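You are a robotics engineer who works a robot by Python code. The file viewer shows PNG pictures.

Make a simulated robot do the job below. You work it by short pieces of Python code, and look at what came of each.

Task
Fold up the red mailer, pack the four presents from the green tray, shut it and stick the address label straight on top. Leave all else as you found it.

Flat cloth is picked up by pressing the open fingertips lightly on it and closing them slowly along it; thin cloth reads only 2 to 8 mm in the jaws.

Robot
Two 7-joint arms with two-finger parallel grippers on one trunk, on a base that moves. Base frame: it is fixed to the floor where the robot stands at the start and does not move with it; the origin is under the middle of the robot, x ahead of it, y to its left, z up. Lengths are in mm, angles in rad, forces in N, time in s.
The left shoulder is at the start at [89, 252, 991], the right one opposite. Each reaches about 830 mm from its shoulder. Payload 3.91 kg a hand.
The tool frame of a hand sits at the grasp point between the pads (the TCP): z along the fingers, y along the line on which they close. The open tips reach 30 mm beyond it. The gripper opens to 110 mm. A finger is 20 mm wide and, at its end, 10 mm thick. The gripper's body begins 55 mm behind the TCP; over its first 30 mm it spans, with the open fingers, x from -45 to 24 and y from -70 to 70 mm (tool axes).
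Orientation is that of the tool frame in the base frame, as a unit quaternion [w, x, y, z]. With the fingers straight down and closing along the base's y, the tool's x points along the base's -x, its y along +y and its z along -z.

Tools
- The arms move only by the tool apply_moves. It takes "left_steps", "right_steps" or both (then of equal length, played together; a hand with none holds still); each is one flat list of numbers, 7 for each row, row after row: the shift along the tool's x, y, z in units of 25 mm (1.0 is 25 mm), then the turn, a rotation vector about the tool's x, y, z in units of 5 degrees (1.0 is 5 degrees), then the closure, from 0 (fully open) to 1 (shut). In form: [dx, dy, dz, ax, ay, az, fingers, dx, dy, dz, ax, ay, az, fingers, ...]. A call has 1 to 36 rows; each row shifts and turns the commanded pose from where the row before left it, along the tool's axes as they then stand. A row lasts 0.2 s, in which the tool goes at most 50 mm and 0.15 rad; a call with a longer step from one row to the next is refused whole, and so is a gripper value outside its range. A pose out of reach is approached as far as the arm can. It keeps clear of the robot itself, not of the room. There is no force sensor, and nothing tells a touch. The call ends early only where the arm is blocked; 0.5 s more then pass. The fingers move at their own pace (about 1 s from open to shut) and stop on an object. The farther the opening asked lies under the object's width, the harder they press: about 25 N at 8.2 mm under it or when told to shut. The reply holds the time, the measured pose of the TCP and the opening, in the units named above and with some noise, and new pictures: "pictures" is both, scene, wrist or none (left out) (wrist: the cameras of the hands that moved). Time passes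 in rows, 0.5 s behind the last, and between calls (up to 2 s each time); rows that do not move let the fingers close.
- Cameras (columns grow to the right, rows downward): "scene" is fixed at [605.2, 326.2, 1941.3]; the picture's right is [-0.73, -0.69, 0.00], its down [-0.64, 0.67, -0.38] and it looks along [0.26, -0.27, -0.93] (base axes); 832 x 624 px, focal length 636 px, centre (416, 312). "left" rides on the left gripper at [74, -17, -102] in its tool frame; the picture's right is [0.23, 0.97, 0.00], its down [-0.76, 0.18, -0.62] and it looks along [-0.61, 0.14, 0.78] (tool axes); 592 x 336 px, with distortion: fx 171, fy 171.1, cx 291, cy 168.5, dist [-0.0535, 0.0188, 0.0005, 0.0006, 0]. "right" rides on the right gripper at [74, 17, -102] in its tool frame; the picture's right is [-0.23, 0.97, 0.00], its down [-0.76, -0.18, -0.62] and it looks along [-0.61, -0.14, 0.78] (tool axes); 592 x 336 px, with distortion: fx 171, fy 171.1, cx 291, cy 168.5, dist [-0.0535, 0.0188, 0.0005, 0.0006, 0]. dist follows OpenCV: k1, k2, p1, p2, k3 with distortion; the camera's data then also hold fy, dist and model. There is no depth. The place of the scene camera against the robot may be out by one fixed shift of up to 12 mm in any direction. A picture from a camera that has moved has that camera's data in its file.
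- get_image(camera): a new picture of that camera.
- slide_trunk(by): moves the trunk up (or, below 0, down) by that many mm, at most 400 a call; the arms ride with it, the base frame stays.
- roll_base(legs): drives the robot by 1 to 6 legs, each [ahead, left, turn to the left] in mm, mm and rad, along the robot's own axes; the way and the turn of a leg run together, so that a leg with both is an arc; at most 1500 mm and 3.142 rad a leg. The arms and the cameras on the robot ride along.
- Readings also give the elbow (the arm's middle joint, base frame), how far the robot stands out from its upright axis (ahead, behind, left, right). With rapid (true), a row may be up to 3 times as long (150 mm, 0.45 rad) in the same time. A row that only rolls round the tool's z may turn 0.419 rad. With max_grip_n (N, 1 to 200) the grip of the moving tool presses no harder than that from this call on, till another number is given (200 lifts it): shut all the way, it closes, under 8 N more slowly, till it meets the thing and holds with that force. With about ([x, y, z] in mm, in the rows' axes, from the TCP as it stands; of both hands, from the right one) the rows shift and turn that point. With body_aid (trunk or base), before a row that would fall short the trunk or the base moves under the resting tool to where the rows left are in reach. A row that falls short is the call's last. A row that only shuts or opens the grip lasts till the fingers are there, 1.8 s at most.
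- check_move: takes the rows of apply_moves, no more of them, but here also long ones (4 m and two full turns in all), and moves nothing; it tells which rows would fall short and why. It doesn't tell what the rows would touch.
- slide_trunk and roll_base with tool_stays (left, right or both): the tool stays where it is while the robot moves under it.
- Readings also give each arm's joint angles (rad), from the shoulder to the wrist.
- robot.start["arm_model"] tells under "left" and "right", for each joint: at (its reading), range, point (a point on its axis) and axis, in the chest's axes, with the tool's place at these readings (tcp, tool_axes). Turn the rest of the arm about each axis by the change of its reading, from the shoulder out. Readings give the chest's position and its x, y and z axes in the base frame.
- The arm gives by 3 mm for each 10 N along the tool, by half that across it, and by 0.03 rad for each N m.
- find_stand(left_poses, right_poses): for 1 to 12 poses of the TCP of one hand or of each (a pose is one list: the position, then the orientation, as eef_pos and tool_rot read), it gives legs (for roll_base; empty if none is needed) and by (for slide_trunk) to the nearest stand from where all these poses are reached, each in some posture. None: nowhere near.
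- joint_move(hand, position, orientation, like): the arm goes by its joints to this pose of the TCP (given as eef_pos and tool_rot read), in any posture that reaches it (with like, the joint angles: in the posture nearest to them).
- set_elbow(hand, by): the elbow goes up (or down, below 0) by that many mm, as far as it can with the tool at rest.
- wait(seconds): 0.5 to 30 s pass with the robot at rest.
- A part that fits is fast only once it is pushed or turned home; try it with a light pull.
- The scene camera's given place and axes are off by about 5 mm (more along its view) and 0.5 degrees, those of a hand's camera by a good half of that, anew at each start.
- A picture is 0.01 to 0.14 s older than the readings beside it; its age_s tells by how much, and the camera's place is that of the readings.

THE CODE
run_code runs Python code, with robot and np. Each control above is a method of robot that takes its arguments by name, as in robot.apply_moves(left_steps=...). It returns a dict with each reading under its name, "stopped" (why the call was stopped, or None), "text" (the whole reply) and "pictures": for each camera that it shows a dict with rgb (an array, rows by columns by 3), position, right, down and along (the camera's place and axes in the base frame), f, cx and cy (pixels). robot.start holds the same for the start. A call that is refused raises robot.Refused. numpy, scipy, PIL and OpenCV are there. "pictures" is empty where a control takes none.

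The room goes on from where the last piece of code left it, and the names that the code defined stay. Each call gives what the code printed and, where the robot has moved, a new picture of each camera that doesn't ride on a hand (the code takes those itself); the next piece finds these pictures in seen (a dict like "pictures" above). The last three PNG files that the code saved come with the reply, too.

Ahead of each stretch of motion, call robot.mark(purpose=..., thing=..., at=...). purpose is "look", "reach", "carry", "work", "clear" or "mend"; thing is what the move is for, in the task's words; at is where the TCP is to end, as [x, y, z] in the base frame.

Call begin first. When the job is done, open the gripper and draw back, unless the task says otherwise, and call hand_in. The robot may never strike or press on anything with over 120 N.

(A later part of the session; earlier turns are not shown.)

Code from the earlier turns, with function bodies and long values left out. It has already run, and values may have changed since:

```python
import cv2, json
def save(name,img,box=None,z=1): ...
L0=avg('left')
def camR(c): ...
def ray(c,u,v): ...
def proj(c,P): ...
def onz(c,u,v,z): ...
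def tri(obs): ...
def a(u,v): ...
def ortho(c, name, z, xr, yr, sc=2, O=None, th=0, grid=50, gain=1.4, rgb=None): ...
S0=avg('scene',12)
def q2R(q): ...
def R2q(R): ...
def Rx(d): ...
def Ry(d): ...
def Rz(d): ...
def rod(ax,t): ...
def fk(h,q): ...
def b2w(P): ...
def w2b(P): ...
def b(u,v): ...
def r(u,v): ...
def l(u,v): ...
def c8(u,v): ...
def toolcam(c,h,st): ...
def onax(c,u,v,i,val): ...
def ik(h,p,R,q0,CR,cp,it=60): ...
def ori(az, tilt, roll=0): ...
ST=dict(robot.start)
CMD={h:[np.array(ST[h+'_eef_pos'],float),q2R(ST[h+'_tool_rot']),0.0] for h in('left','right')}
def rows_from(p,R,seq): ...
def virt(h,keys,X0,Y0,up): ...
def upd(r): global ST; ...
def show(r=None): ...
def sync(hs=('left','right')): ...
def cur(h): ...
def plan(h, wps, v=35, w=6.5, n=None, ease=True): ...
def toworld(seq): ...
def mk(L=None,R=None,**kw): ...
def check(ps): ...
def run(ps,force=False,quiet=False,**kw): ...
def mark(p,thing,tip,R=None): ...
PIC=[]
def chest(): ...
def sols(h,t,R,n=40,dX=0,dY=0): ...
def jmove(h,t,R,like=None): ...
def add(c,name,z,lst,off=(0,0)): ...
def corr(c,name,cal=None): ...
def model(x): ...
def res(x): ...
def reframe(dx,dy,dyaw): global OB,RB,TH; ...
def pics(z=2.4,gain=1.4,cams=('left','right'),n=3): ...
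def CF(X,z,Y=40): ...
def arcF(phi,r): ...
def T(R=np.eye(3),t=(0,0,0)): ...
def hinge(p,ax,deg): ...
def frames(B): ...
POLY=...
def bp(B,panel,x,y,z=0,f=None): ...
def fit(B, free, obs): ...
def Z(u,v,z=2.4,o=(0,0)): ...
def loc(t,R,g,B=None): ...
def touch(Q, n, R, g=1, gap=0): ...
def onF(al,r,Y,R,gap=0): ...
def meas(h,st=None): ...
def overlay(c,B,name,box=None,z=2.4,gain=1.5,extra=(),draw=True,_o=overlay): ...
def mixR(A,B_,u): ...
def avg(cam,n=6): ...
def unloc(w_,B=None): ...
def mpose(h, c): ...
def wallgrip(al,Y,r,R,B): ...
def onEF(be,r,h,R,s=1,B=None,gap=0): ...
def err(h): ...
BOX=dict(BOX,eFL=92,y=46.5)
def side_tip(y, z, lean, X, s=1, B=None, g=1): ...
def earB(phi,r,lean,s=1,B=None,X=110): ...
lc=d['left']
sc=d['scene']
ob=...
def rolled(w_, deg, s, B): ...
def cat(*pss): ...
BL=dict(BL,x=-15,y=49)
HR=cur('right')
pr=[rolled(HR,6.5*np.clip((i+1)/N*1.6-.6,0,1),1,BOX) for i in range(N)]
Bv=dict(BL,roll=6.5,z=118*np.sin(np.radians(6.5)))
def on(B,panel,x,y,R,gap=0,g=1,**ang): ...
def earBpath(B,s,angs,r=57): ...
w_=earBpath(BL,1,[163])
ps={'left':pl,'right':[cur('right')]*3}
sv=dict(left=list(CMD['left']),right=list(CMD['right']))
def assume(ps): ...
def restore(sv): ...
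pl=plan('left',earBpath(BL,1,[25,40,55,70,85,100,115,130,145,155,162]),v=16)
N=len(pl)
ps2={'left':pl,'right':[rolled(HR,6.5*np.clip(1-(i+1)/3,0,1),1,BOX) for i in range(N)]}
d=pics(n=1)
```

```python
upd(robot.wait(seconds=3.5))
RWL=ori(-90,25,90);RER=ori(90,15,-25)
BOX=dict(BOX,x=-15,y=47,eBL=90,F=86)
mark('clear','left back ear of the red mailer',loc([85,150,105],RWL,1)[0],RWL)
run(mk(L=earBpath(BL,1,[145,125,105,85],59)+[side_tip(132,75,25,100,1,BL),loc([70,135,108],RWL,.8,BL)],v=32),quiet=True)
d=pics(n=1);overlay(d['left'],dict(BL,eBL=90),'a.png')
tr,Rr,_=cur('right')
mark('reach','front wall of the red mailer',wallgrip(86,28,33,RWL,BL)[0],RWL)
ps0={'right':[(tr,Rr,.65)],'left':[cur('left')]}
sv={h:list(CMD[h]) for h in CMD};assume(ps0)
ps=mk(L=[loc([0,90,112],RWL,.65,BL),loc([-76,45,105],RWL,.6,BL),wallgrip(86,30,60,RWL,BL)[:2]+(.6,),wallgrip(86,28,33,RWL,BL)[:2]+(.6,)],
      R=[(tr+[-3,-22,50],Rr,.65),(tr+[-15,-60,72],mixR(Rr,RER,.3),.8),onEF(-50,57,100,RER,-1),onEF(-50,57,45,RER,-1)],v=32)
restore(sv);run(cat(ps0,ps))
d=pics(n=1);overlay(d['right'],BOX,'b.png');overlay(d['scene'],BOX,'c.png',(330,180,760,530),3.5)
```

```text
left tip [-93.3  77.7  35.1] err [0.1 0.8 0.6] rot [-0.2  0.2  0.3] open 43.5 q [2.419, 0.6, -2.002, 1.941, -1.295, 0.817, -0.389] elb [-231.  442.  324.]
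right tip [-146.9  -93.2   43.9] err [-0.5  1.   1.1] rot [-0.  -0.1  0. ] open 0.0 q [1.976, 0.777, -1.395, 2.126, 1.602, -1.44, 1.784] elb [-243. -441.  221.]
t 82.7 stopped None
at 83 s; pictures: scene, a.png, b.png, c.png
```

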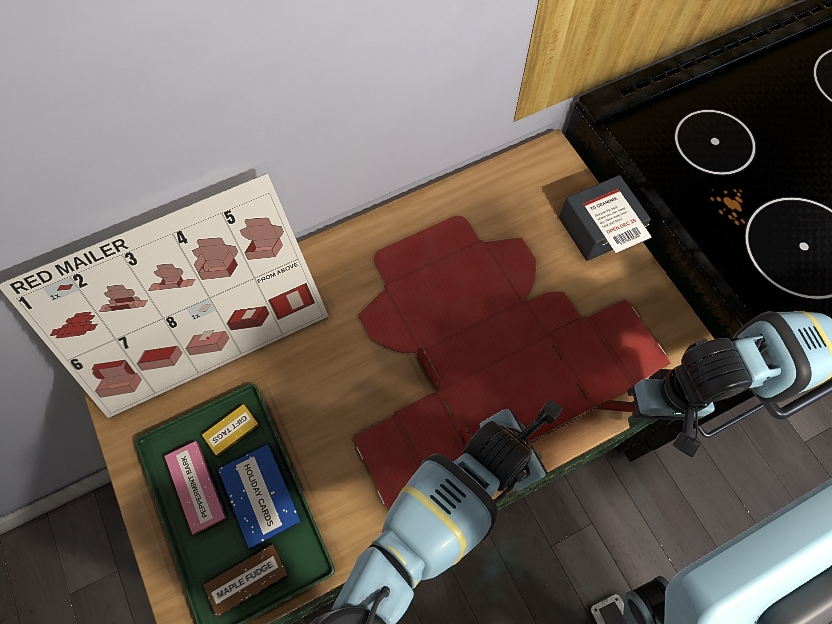

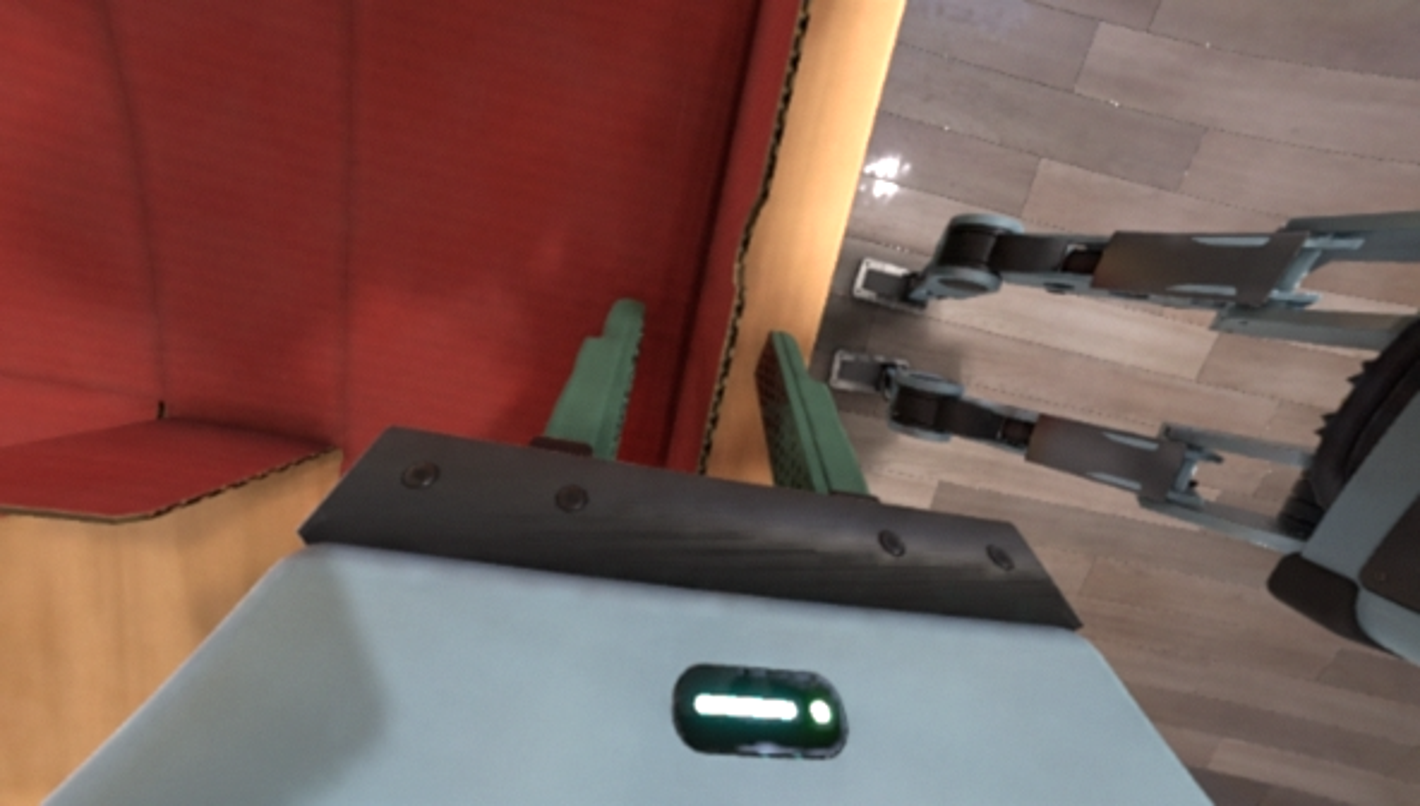

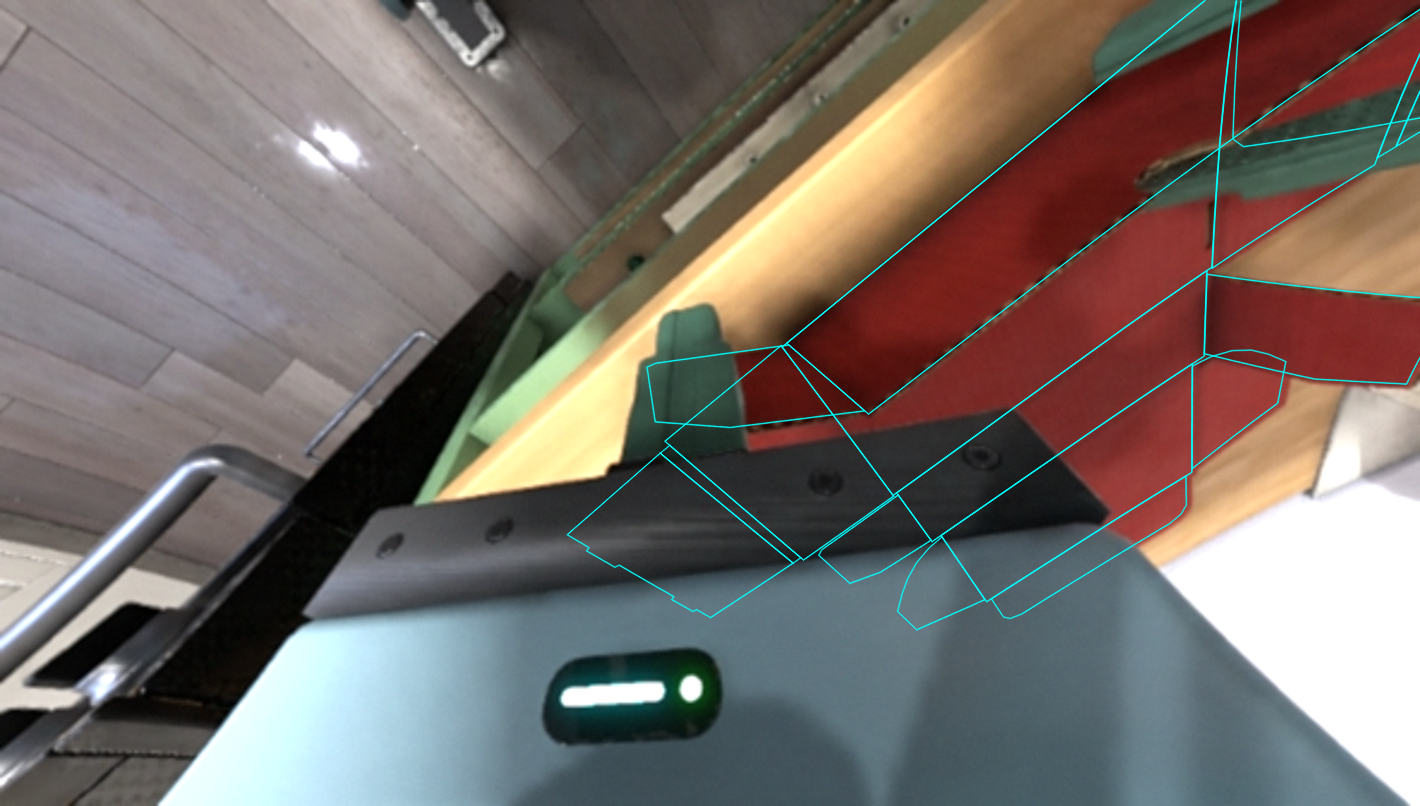

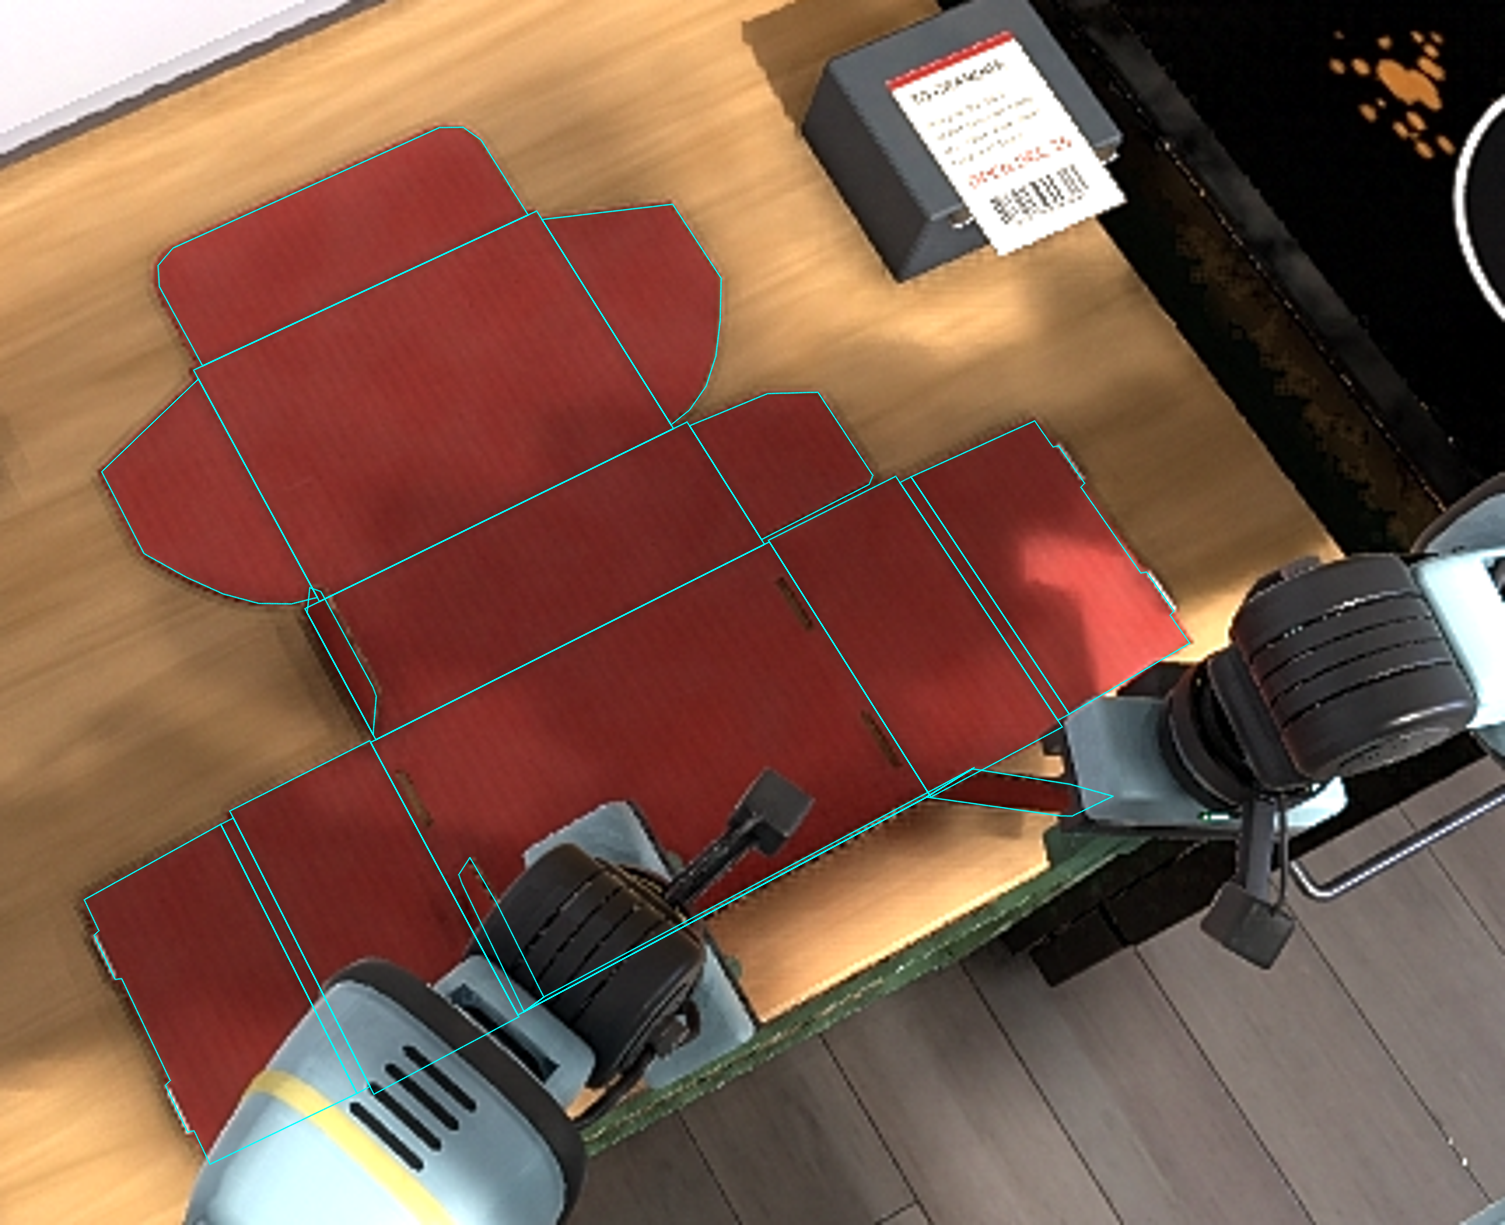

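```python
mark('work','right front ear of the red mailer',onEF(165,55,20,RER,-1)[0],RER)
BOX=dict(BOX,F=85,y=46.5)
run(mk(L=[wallgrip(85.5,28,33,RWL,BL)],R=[onEF(-46,56,24,RER,-1)]),quiet=True);print(ST['left_opening'])
run(mk(R=[onEF(b_,55,20,RER,-1) for b_ in (-30,-15,0,15,30,45,60,75,90,105,120,135,150,158,165)],v=20))
d=pics(n=1);overlay(d['right'],dict(BOX,eFR=165),'b.png');overlay(d['left'],dict(BL,eFR=165),'a.png');overlay(d['scene'],dict(BOX,eFR=165),'c.png',(330,180,760,530),3.5)
```

```text
2.8
left tip [-92.9  77.4  36.3] err [0.7 0.5 1.7] rot [-0.3 -0.   0.1] open 2.8 q [2.424, 0.604, -2.004, 1.951, -1.311, 0.812, -0.382] elb [-230.  440.  325.]
right tip [-65.2 -18.3  23.6] err [ 1.2  0.5 -0.2] rot [-0.2 -0.1  0. ] open 0.0 q [1.976, 0.475, -1.438, 1.721, 1.557, -1.417, 1.676] elb [-194. -357.  210.]
t 86.5 stopped None
at 87 s; pictures: scene, b.png, a.png, c.png
```

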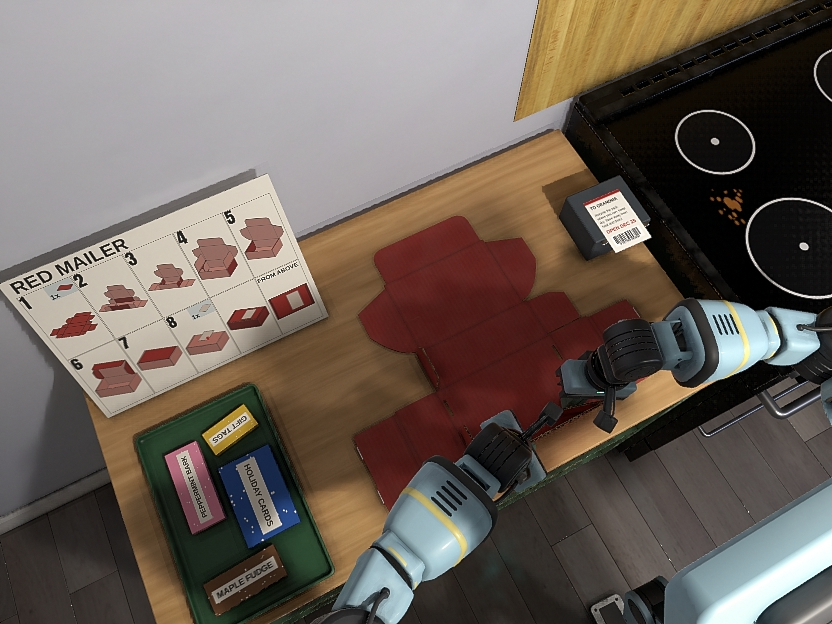

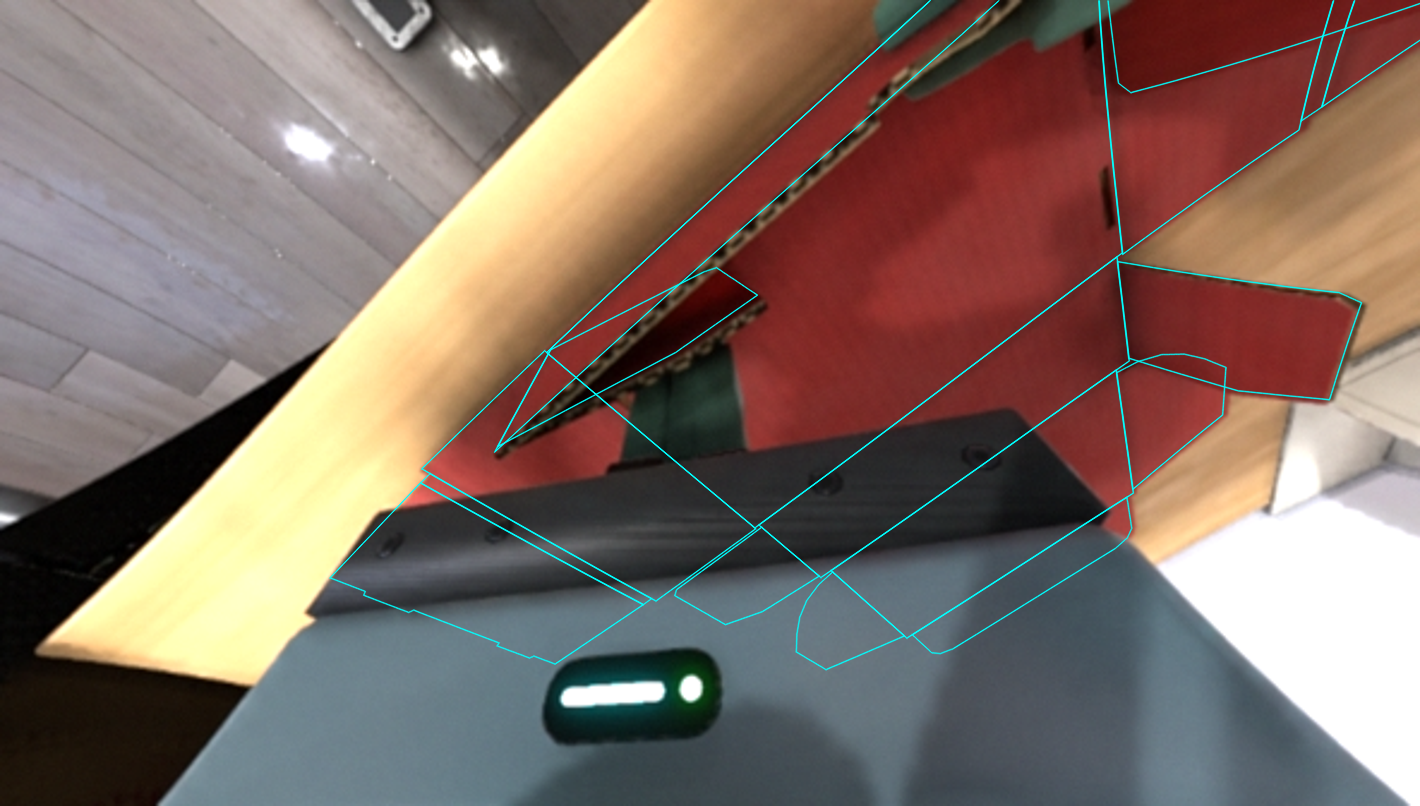

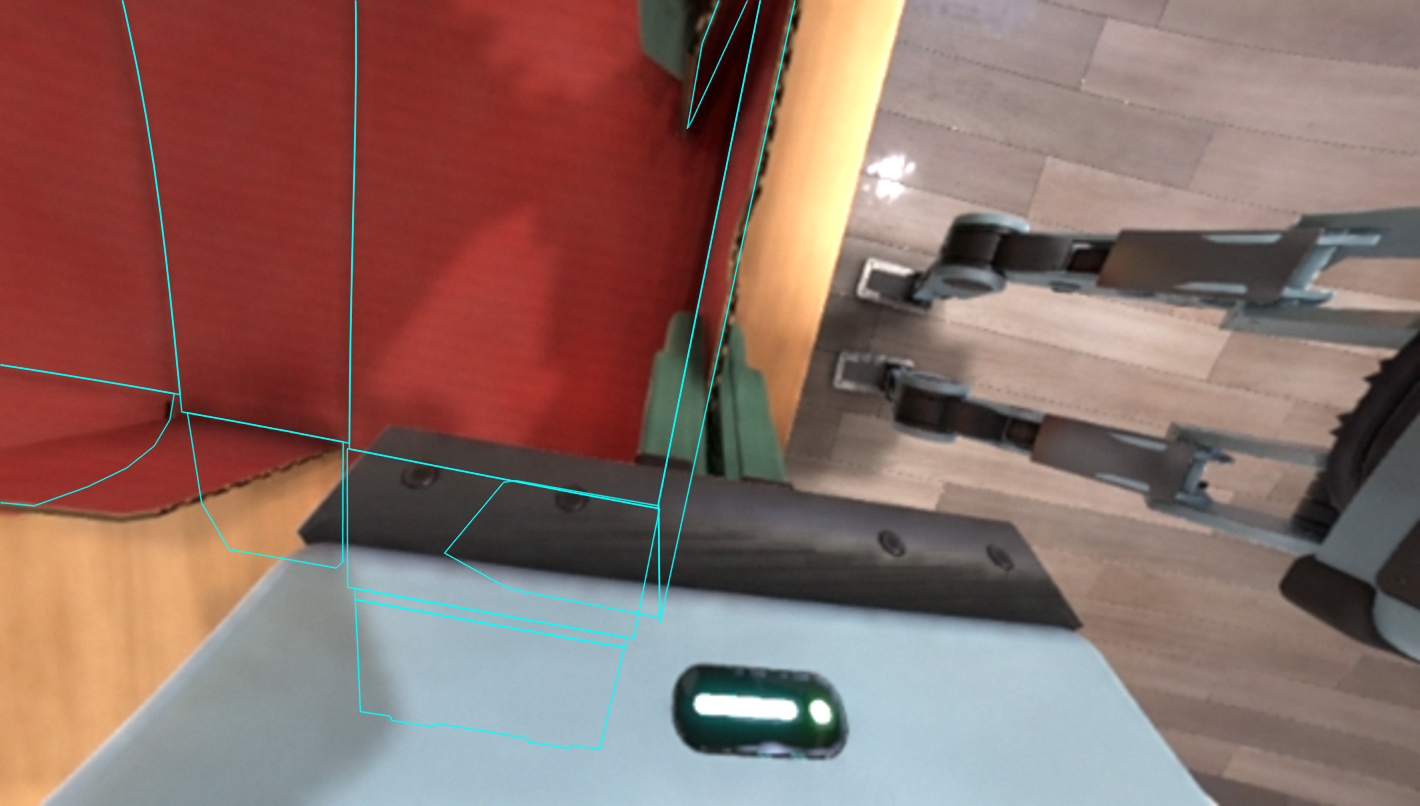

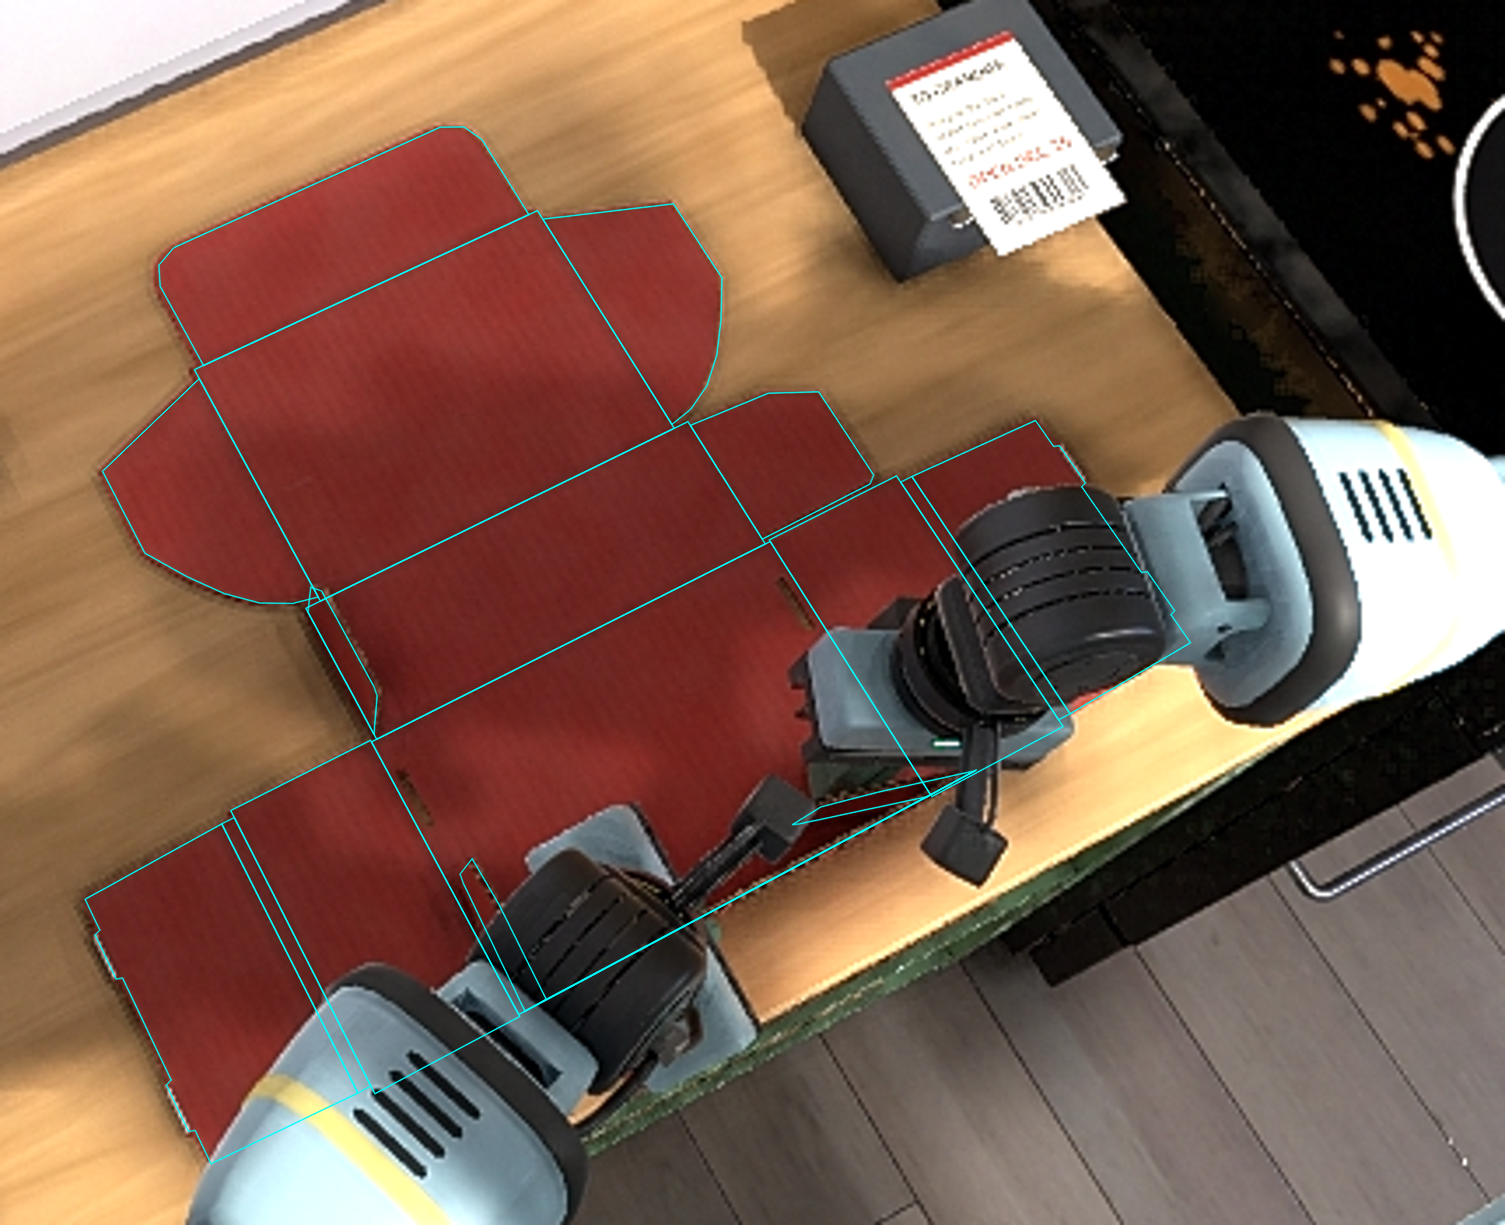

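```python
upd(robot.wait(seconds=4))
def hand_boxes(h,g,w=None):
    w=(110*(1-g) if w is None else w)/2;cy=-17 if h=='left' else 17;bx={}
    for s,n in((1,'+'),(-1,'-')):
        bx['tip'+n]=((0,s*(w+5),16.5),(9.5,5,13.5));bx['fin'+n]=((0,s*(w+7.5),-20),(9.5,7.5,23));bx['car'+n]=((0,s*(w+5),-49),(14,11,6))
    bx['body']=((0,0,-83),(24,70,28));bx['box']=((-34,0,-73),(11,18,20));bx['neck']=((0,0,-130),(38,38,22));bx['cam']=((82,cy,-111),(21,18,21));bx['wrist']=((0,0,-190),(52,52,48))
    return bx
def sdbox(P,c,hw):
    q=np.abs(P-c)-hw;return np.linalg.norm(np.maximum(q,0),axis=1)+np.minimum(q.max(1),0)
from matplotlib.path import Path as _P
```

```text
Traceback (most recent call last):
  File "code41", line 11, in <module>
    from matplotlib.path import Path as _P
ModuleNotFoundError: No module named 'matplotlib'
at 91 s; pictures: scene
```

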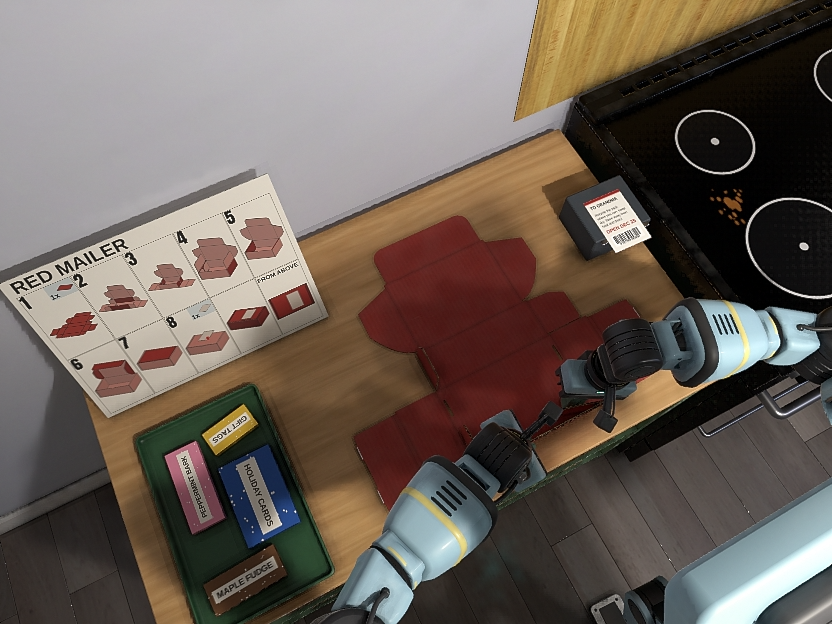

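```python
def polypts(pl,step=5):
    pl=np.array(pl,float);pts=[]
    for a_,b_ in zip(pl,np.roll(pl,-1,0)): pts+=list(np.linspace(a_,b_,max(2,int(np.linalg.norm(b_-a_)/2.5)+1)))
    cnt=pl.astype(np.float32).reshape(-1,1,2)
    for x in np.arange(pl[:,0].min()+2,pl[:,0].max(),step):
        for y in np.arange(pl[:,1].min()+2,pl[:,1].max(),step):
            if cv2.pointPolygonTest(cnt,(float(x),float(y)),False)>0: pts.append((x,y))
    pts=np.array(pts);return np.c_[pts,np.zeros(len(pts)),np.ones(len(pts))]
PP={k:polypts(v) for k,v in POLY.items()}
def boxpts(lo,hi,st=6):
    g=np.stack(np.meshgrid(*[np.linspace(l_,h_,max(2,int((h_-l_)/st)+1)) for l_,h_ in zip(lo,hi)],indexing='ij'),-1).reshape(-1,3)
    return g[(np.isclose(g,lo)|np.isclose(g,hi)).any(1)]
S0c=corr(S0,'scene');sn=PIC[-1]['scene']
lab=[w2b(tri([(S0c,*c8(*a_)[1:]),(corr(L0,'left'),*l(*b_)[1:])])[0]) for a_,b_ in[((695,750),(291,786)),((978,612),(101,722)),((418,358),(290,917)),((693,236),(124,872))]]
print(np.array(lab));print([w2b(onz(S0c,*c8(*a_)[1:],850+z_)) for a_,z_ in[((460,815),0),((225,478),0),((525,668),72),((962,468),72),((700,124),72),((278,318),72)]])
ENV={'disp':boxpts((143,-322,0),(262,-203,76)),'label':boxpts((112,-305,76),(228,-226,84)),'stove':boxpts((-260,-700,40),(400,-345,64),12),'tray':boxpts((-140,438,0),(215,665,26),12)}
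def clear(h,w_,B,env=None,lim=12,skip=(),w=None):
    t,R,g=w_;p=t-30*R[:,2];out=[]
    objs=dict(ENV if env is None else env)
    if B is not None:
        f=frames(B);objs.update({k:(PP[k]@f[k].T)[:,:3] for k in POLY})
    bx=hand_boxes(h,g,w)
    for n,(c,hw) in bx.items():
        c=np.array(c,float);hw=np.array(hw,float)
        z=(p+R@c)[2]-np.abs(R[2])@hw
        if z<lim and (p+R@c)[0]+np.abs(R[0])@hw>-147: out.append((n,'table',round(z,1)))
    for k,P in objs.items():
        if k in skip: continue
        Q=(P-p)@R
        if np.linalg.norm(Q-[0,0,-100],axis=1).min()>190: continue
        for n,(c,hw) in bx.items():
            dd=sdbox(Q,np.array(c,float),np.array(hw,float)).min()-(1.5 if k in POLY else 0)
            if dd<lim: out.append((n,k,round(float(dd),1)))
    return out
def dirtip(y,z,lean,X,s,B,az=0,roll=90,g=1):
    # as side_tip, with the hand swung by az toward the robot
    R=Rz(s*az)@ori(-90*s,lean,roll*s);n=np.array([0,-s*np.cos(np.radians(lean)),np.sin(np.radians(lean))]);n/=np.linalg.norm(n)
    return loc(*touch([X,s*y,z],-n,R,g),B)
for B_ in(dict(BOX,eFR=90),dict(BOX,eFR=90,x=-35,y=65)):
  Bv=dict(B_,roll=-6.5,z=13.4,oL=6.5)
  for lean,az,roll in((45,0,90),(40,20,90),(30,0,90),(30,20,0),(35,0,0)):
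    w_=dirtip(198,14,lean,103,-1,B_,az,roll);print(B_['x'],lean,az,roll,clear('right',w_,Bv,lim=10))
```

```text
[[ 122.07 -233.58   74.14]
 [ 121.15 -309.75   77.09]
 [ 235.46 -232.01   78.73]
 [ 231.35 -304.65   85.04]]
[array([ 155.91, -214.87,    0.  ]), array([ 261.13, -214.29,    0.  ]), array([ 157.93, -212.8 ,   72.  ]), array([ 155.68, -331.4 ,   72.  ]), array([ 262.24, -330.84,   72.  ]), array([ 262.52, -212.65,   72.  ])]
-15 45 0 90 [('tip+', 'table', np.float64(0.6)), ('tip-', 'table', np.float64(0.6)), ('body', 'disp', -15.0), ('body', 'label', -21.7), ('box', 'label', 6.0), ('neck', 'label', -2.9), ('body', 'iR', 1.8)]
-15 40 20 90 [('tip+', 'table', np.float64(0.4)), ('tip-', 'table', np.float64(0.4)), ('body', 'disp', 5.7), ('body', 'label', -18.8), ('car+', 'iR', 9.8), ('fin-', 'iR', 1.3), ('car-', 'iR', 7.7), ('body', 'iR', 8.6), ('box', 'iR', -2.4)]
-15 30 0 90 [('tip+', 'table', np.float64(4.5)), ('tip-', 'table', np.float64(4.5)), ('body', 'disp', -3.6), ('body', 'label', -4.0), ('box', 'label', 6.0)]
-15 30 20 0 [('tip+', 'table', np.float64(8.1)), ('tip-', 'table', np.float64(3.1)), ('box', 'label', -0.5), ('fin-', 'iR', 8.2), ('body', 'iR', 6.2)]
-15 35 0 0 [('tip+', 'table', np.float64(8.6)), ('tip-', 'table', np.float64(2.8)), ('body', 'label', 0.0), ('box', 'label', -6.6)]
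-35 45 0 90 [('tip+', 'table', np.float64(0.6)), ('tip-', 'table', np.float64(0.6)), ('body', 'disp', 5.0), ('body', 'label', -17.2), ('neck', 'label', 6.0), ('wrist', 'label', 8.2), ('body', 'iR', 1.8)]
-35 40 20 90 [('tip+', 'table', np.float64(0.4)), ('tip-', 'table', np.float64(0.4)), ('body', 'label', 0.1), ('car+', 'iR', 9.8), ('fin-', 'iR', 1.3), ('car-', 'iR', 7.7), ('body', 'iR', 8.6), ('box', 'iR', -2.4)]
-35 30 0 90 [('tip+', 'table', np.float64(4.5)), ('tip-', 'table', np.float64(4.5)), ('body', 'disp', 5.0)]
-35 30 20 0 [('tip+', 'table', np.float64(8.1)), ('tip-', 'table', np.float64(3.1)), ('fin-', 'iR', 8.2), ('body', 'iR', 6.2)]
-35 35 0 0 [('tip+', 'table', np.float64(8.6)), ('tip-', 'table', np.float64(2.8)), ('box', 'label', 8.5)]
at 91 s; pictures: none, as the robot has not moved
```

```python
ENV['disp']=boxpts((155,-333,0),(265,-211,74));ENV['label']=boxpts((119,-312,72),(236,-230,84))
_clear=clear
def clear(*a_,**k): return [(x,y,float(z)) for x,y,z in _clear(*a_,**k)]
print('toes',[w2b(onz(PIC[-1]['left'],*Z(*p),10)) for p in((858,280),(836,370))])
NB=dict(BOX,x=-35,y=65,eFR=90,eBL=90);dlt=np.array([NB['x']-BOX['x'],NB['y']-BOX['y'],0])
hl=cur('left');HL=(hl[0]+dlt,hl[1],1)
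mark('clear','right front ear of the red mailer',loc([5,-165,75],RER,1)[0],RER)
ps1=mk(R=[onEF(b_,57,22,RER,-1) for b_ in (150,130,110,90,74)]+[loc([0,-160,70],RER,1)],v=32);ps1['left']=[hl]*len(ps1['right'])
sv={h:list(CMD[h]) for h in CMD};assume(ps1)
wr=dirtip(199,15,33,103,-1,NB,0,0)
pr=plan('right',[dirtip(185,75,25,75,-1,NB,0,0),dirtip(197,50,31,103,-1,NB,0,0),wr],v=25);N=len(pr)
pl=[]
for i in range(N):
    u=(i+1)/N;a_=np.clip(u/.55,0,1);a_=a_*a_*(3-2*a_)
    w_=rolled(HL,6.5*np.clip((u-.6)/.4,0,1),-1,NB);pl.append((w_[0]-dlt*(1-a_),w_[1],1))
restore(sv)
print(clear('right',wr,dict(NB,roll=-6.5,z=13.4,oL=6.5)))
mark('reach','right back ear of the red mailer',wr[0],wr[1])
run(cat(ps1,{'left':pl,'right':pr}));BOX=NB
Bv=dict(NB,roll=-6.5,z=13.4,oL=6.5)
d=pics(n=1);overlay(d['right'],Bv,'b.png');overlay(d['left'],Bv,'a.png');overlay(d['scene'],Bv,'c.png',(330,180,760,530),3.5)
```

```text
toes [array([-466.99,  -79.42, -840.  ]), array([-473.83,  144.93, -840.  ])]
[('tip+', 'table', 9.8), ('tip-', 'table', 4.4)]
left tip [-114.    99.4   45.2] err [-0.4 -0.8  1.1] rot [ 0.4 -0.   0.1] open 2.8 q [2.423, 0.754, -2.0, 2.061, -1.3, 0.752, -0.436] elb [-255.  481.  316.]
right tip [  69.3 -141.2   10.5] err [1.4 0.9 0.7] rot [-0.2  0.1 -0. ] open 0.0 q [1.843, 0.574, -1.239, 1.126, 1.799, -1.37, 0.483] elb [-211. -384.  180.]
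t 94.0 stopped None
at 94 s; pictures: scene, b.png, a.png, c.png
```

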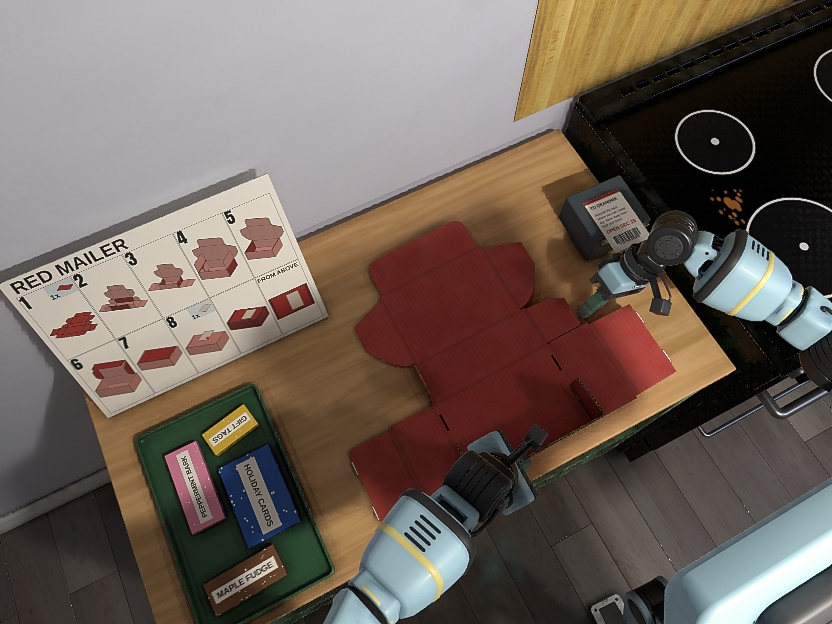

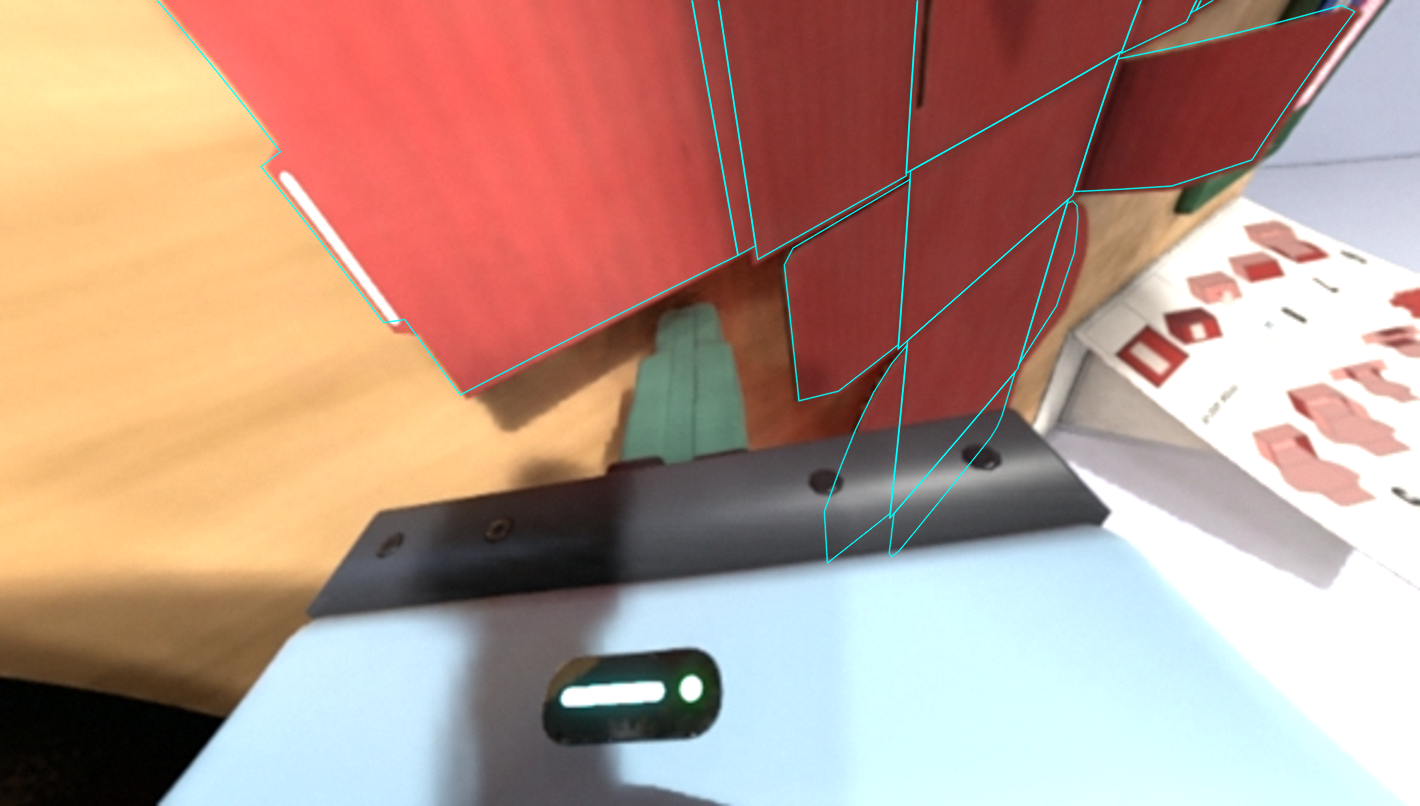

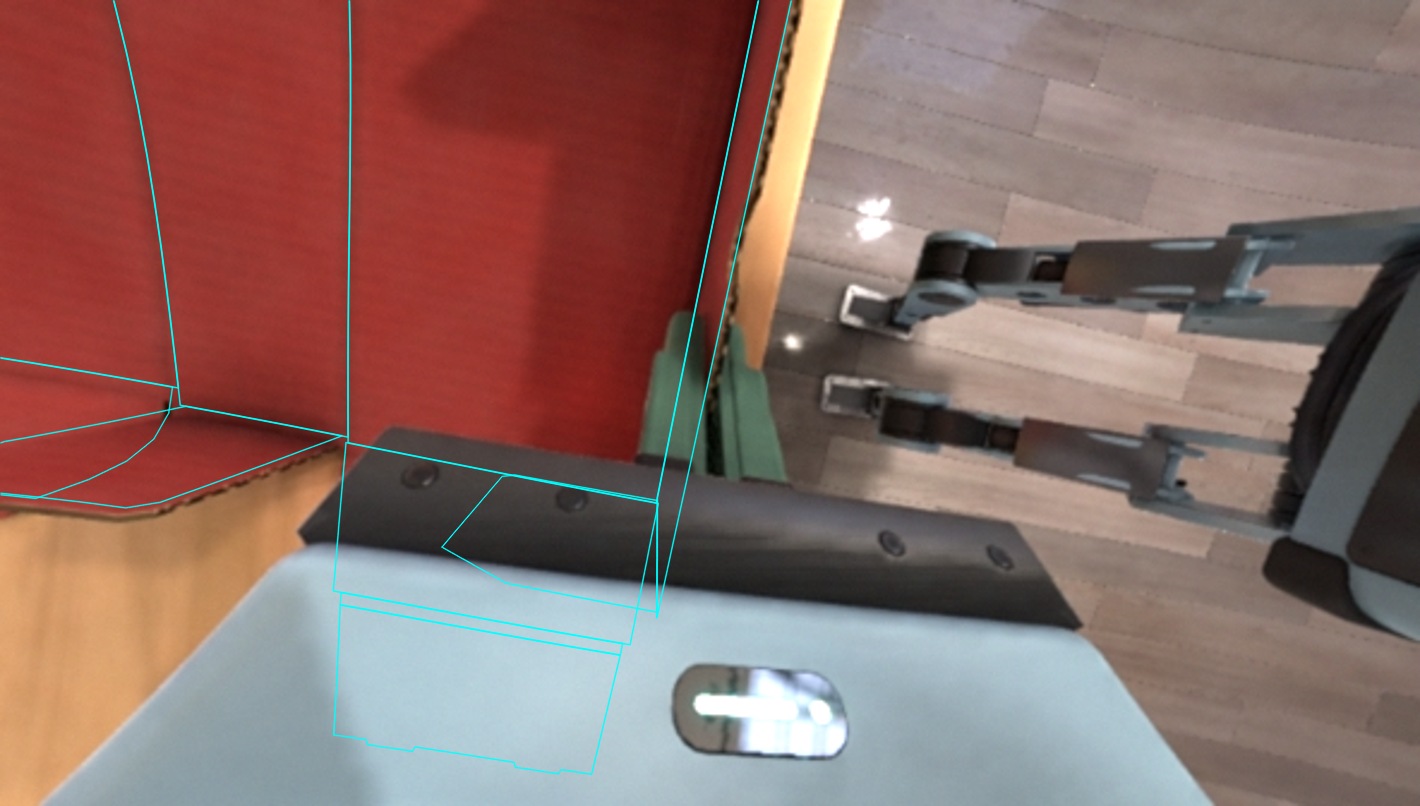

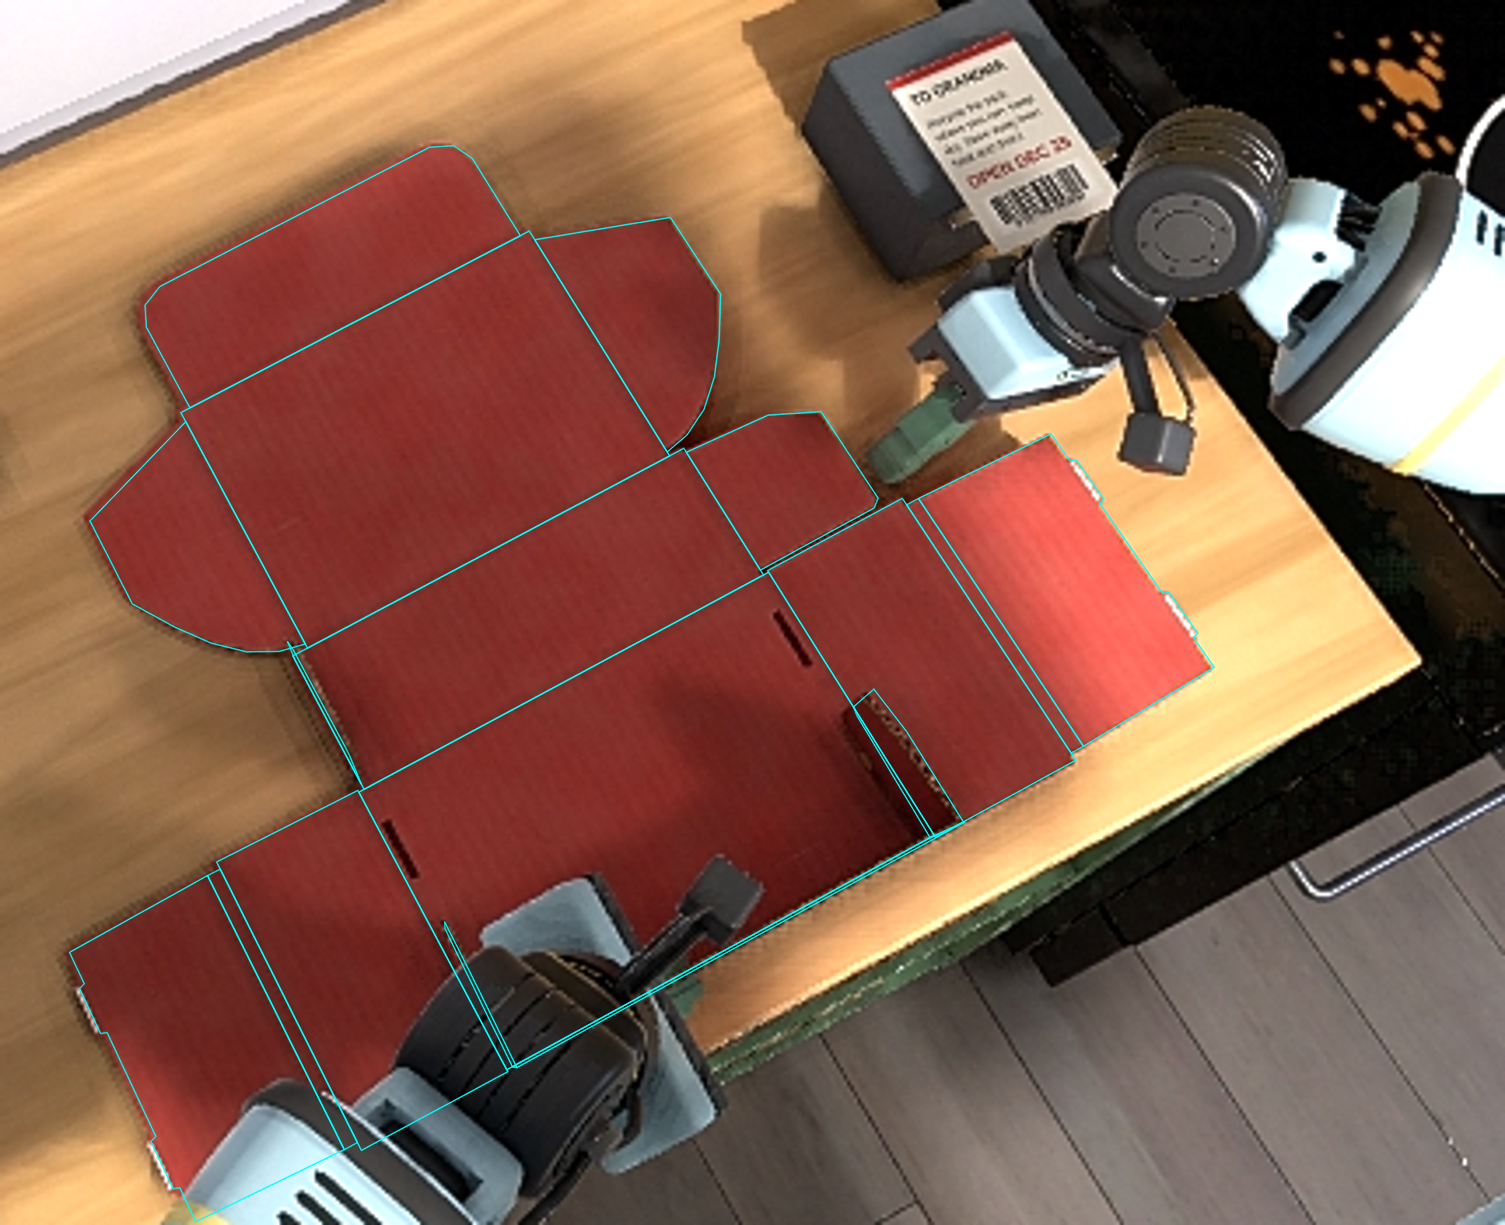

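```python
BOX=dict(BOX,eFR=94)
def earBR(angs,r=57): return [on(BOX,'eBR',float(np.interp(b_,[20,90],[103,108])),-(115+r),ori(90,float(np.interp(b_,[20,90,160],[33,25,12])),0),eBR=b_) for b_ in angs]
w_=earBR([162]);mark('work','right back ear of the red mailer',w_[0][0],w_[0][1])
ps={'right':plan('right',[dirtip(175,15,33,103,-1,BOX,0,0)],n=3,ease=False),'left':[cur('left')]*3}
sv={h:list(CMD[h]) for h in CMD};assume(ps)
pr=plan('right',earBR([27,40,55,70,85,100,115,130,145,155,163]),v=16);N=len(pr)
ps2={'right':pr,'left':[rolled(HL,6.5*np.clip(1-(i+1)/4,0,1),-1,BOX) for i in range(N)]}
restore(sv);run(cat(ps,ps2))
d=pics(n=1);overlay(d['right'],dict(BOX,eBR=162),'b.png');overlay(d['scene'],dict(BOX,eBR=162),'c.png',(330,180,760,530),3.5)
```

```text
left tip [-112.3   94.9   35.4] err [ 1.1 -0.4  0.8] rot [-0.3 -0.2  0.4] open 2.8 q [2.454, 0.674, -2.028, 2.047, -1.349, 0.801, -0.342] elb [-240.  460.  327.]
right tip [73.   3.8 21. ] err [0.1 0.1 0.6] rot [-0.1  0.1  0.1] open 0.0 q [2.026, 0.098, -1.435, 0.864, 1.581, -1.482, 0.759] elb [-166. -231.  223.]
t 97.5 stopped None
at 98 s; pictures: scene, a.png, b.png, c.png
```

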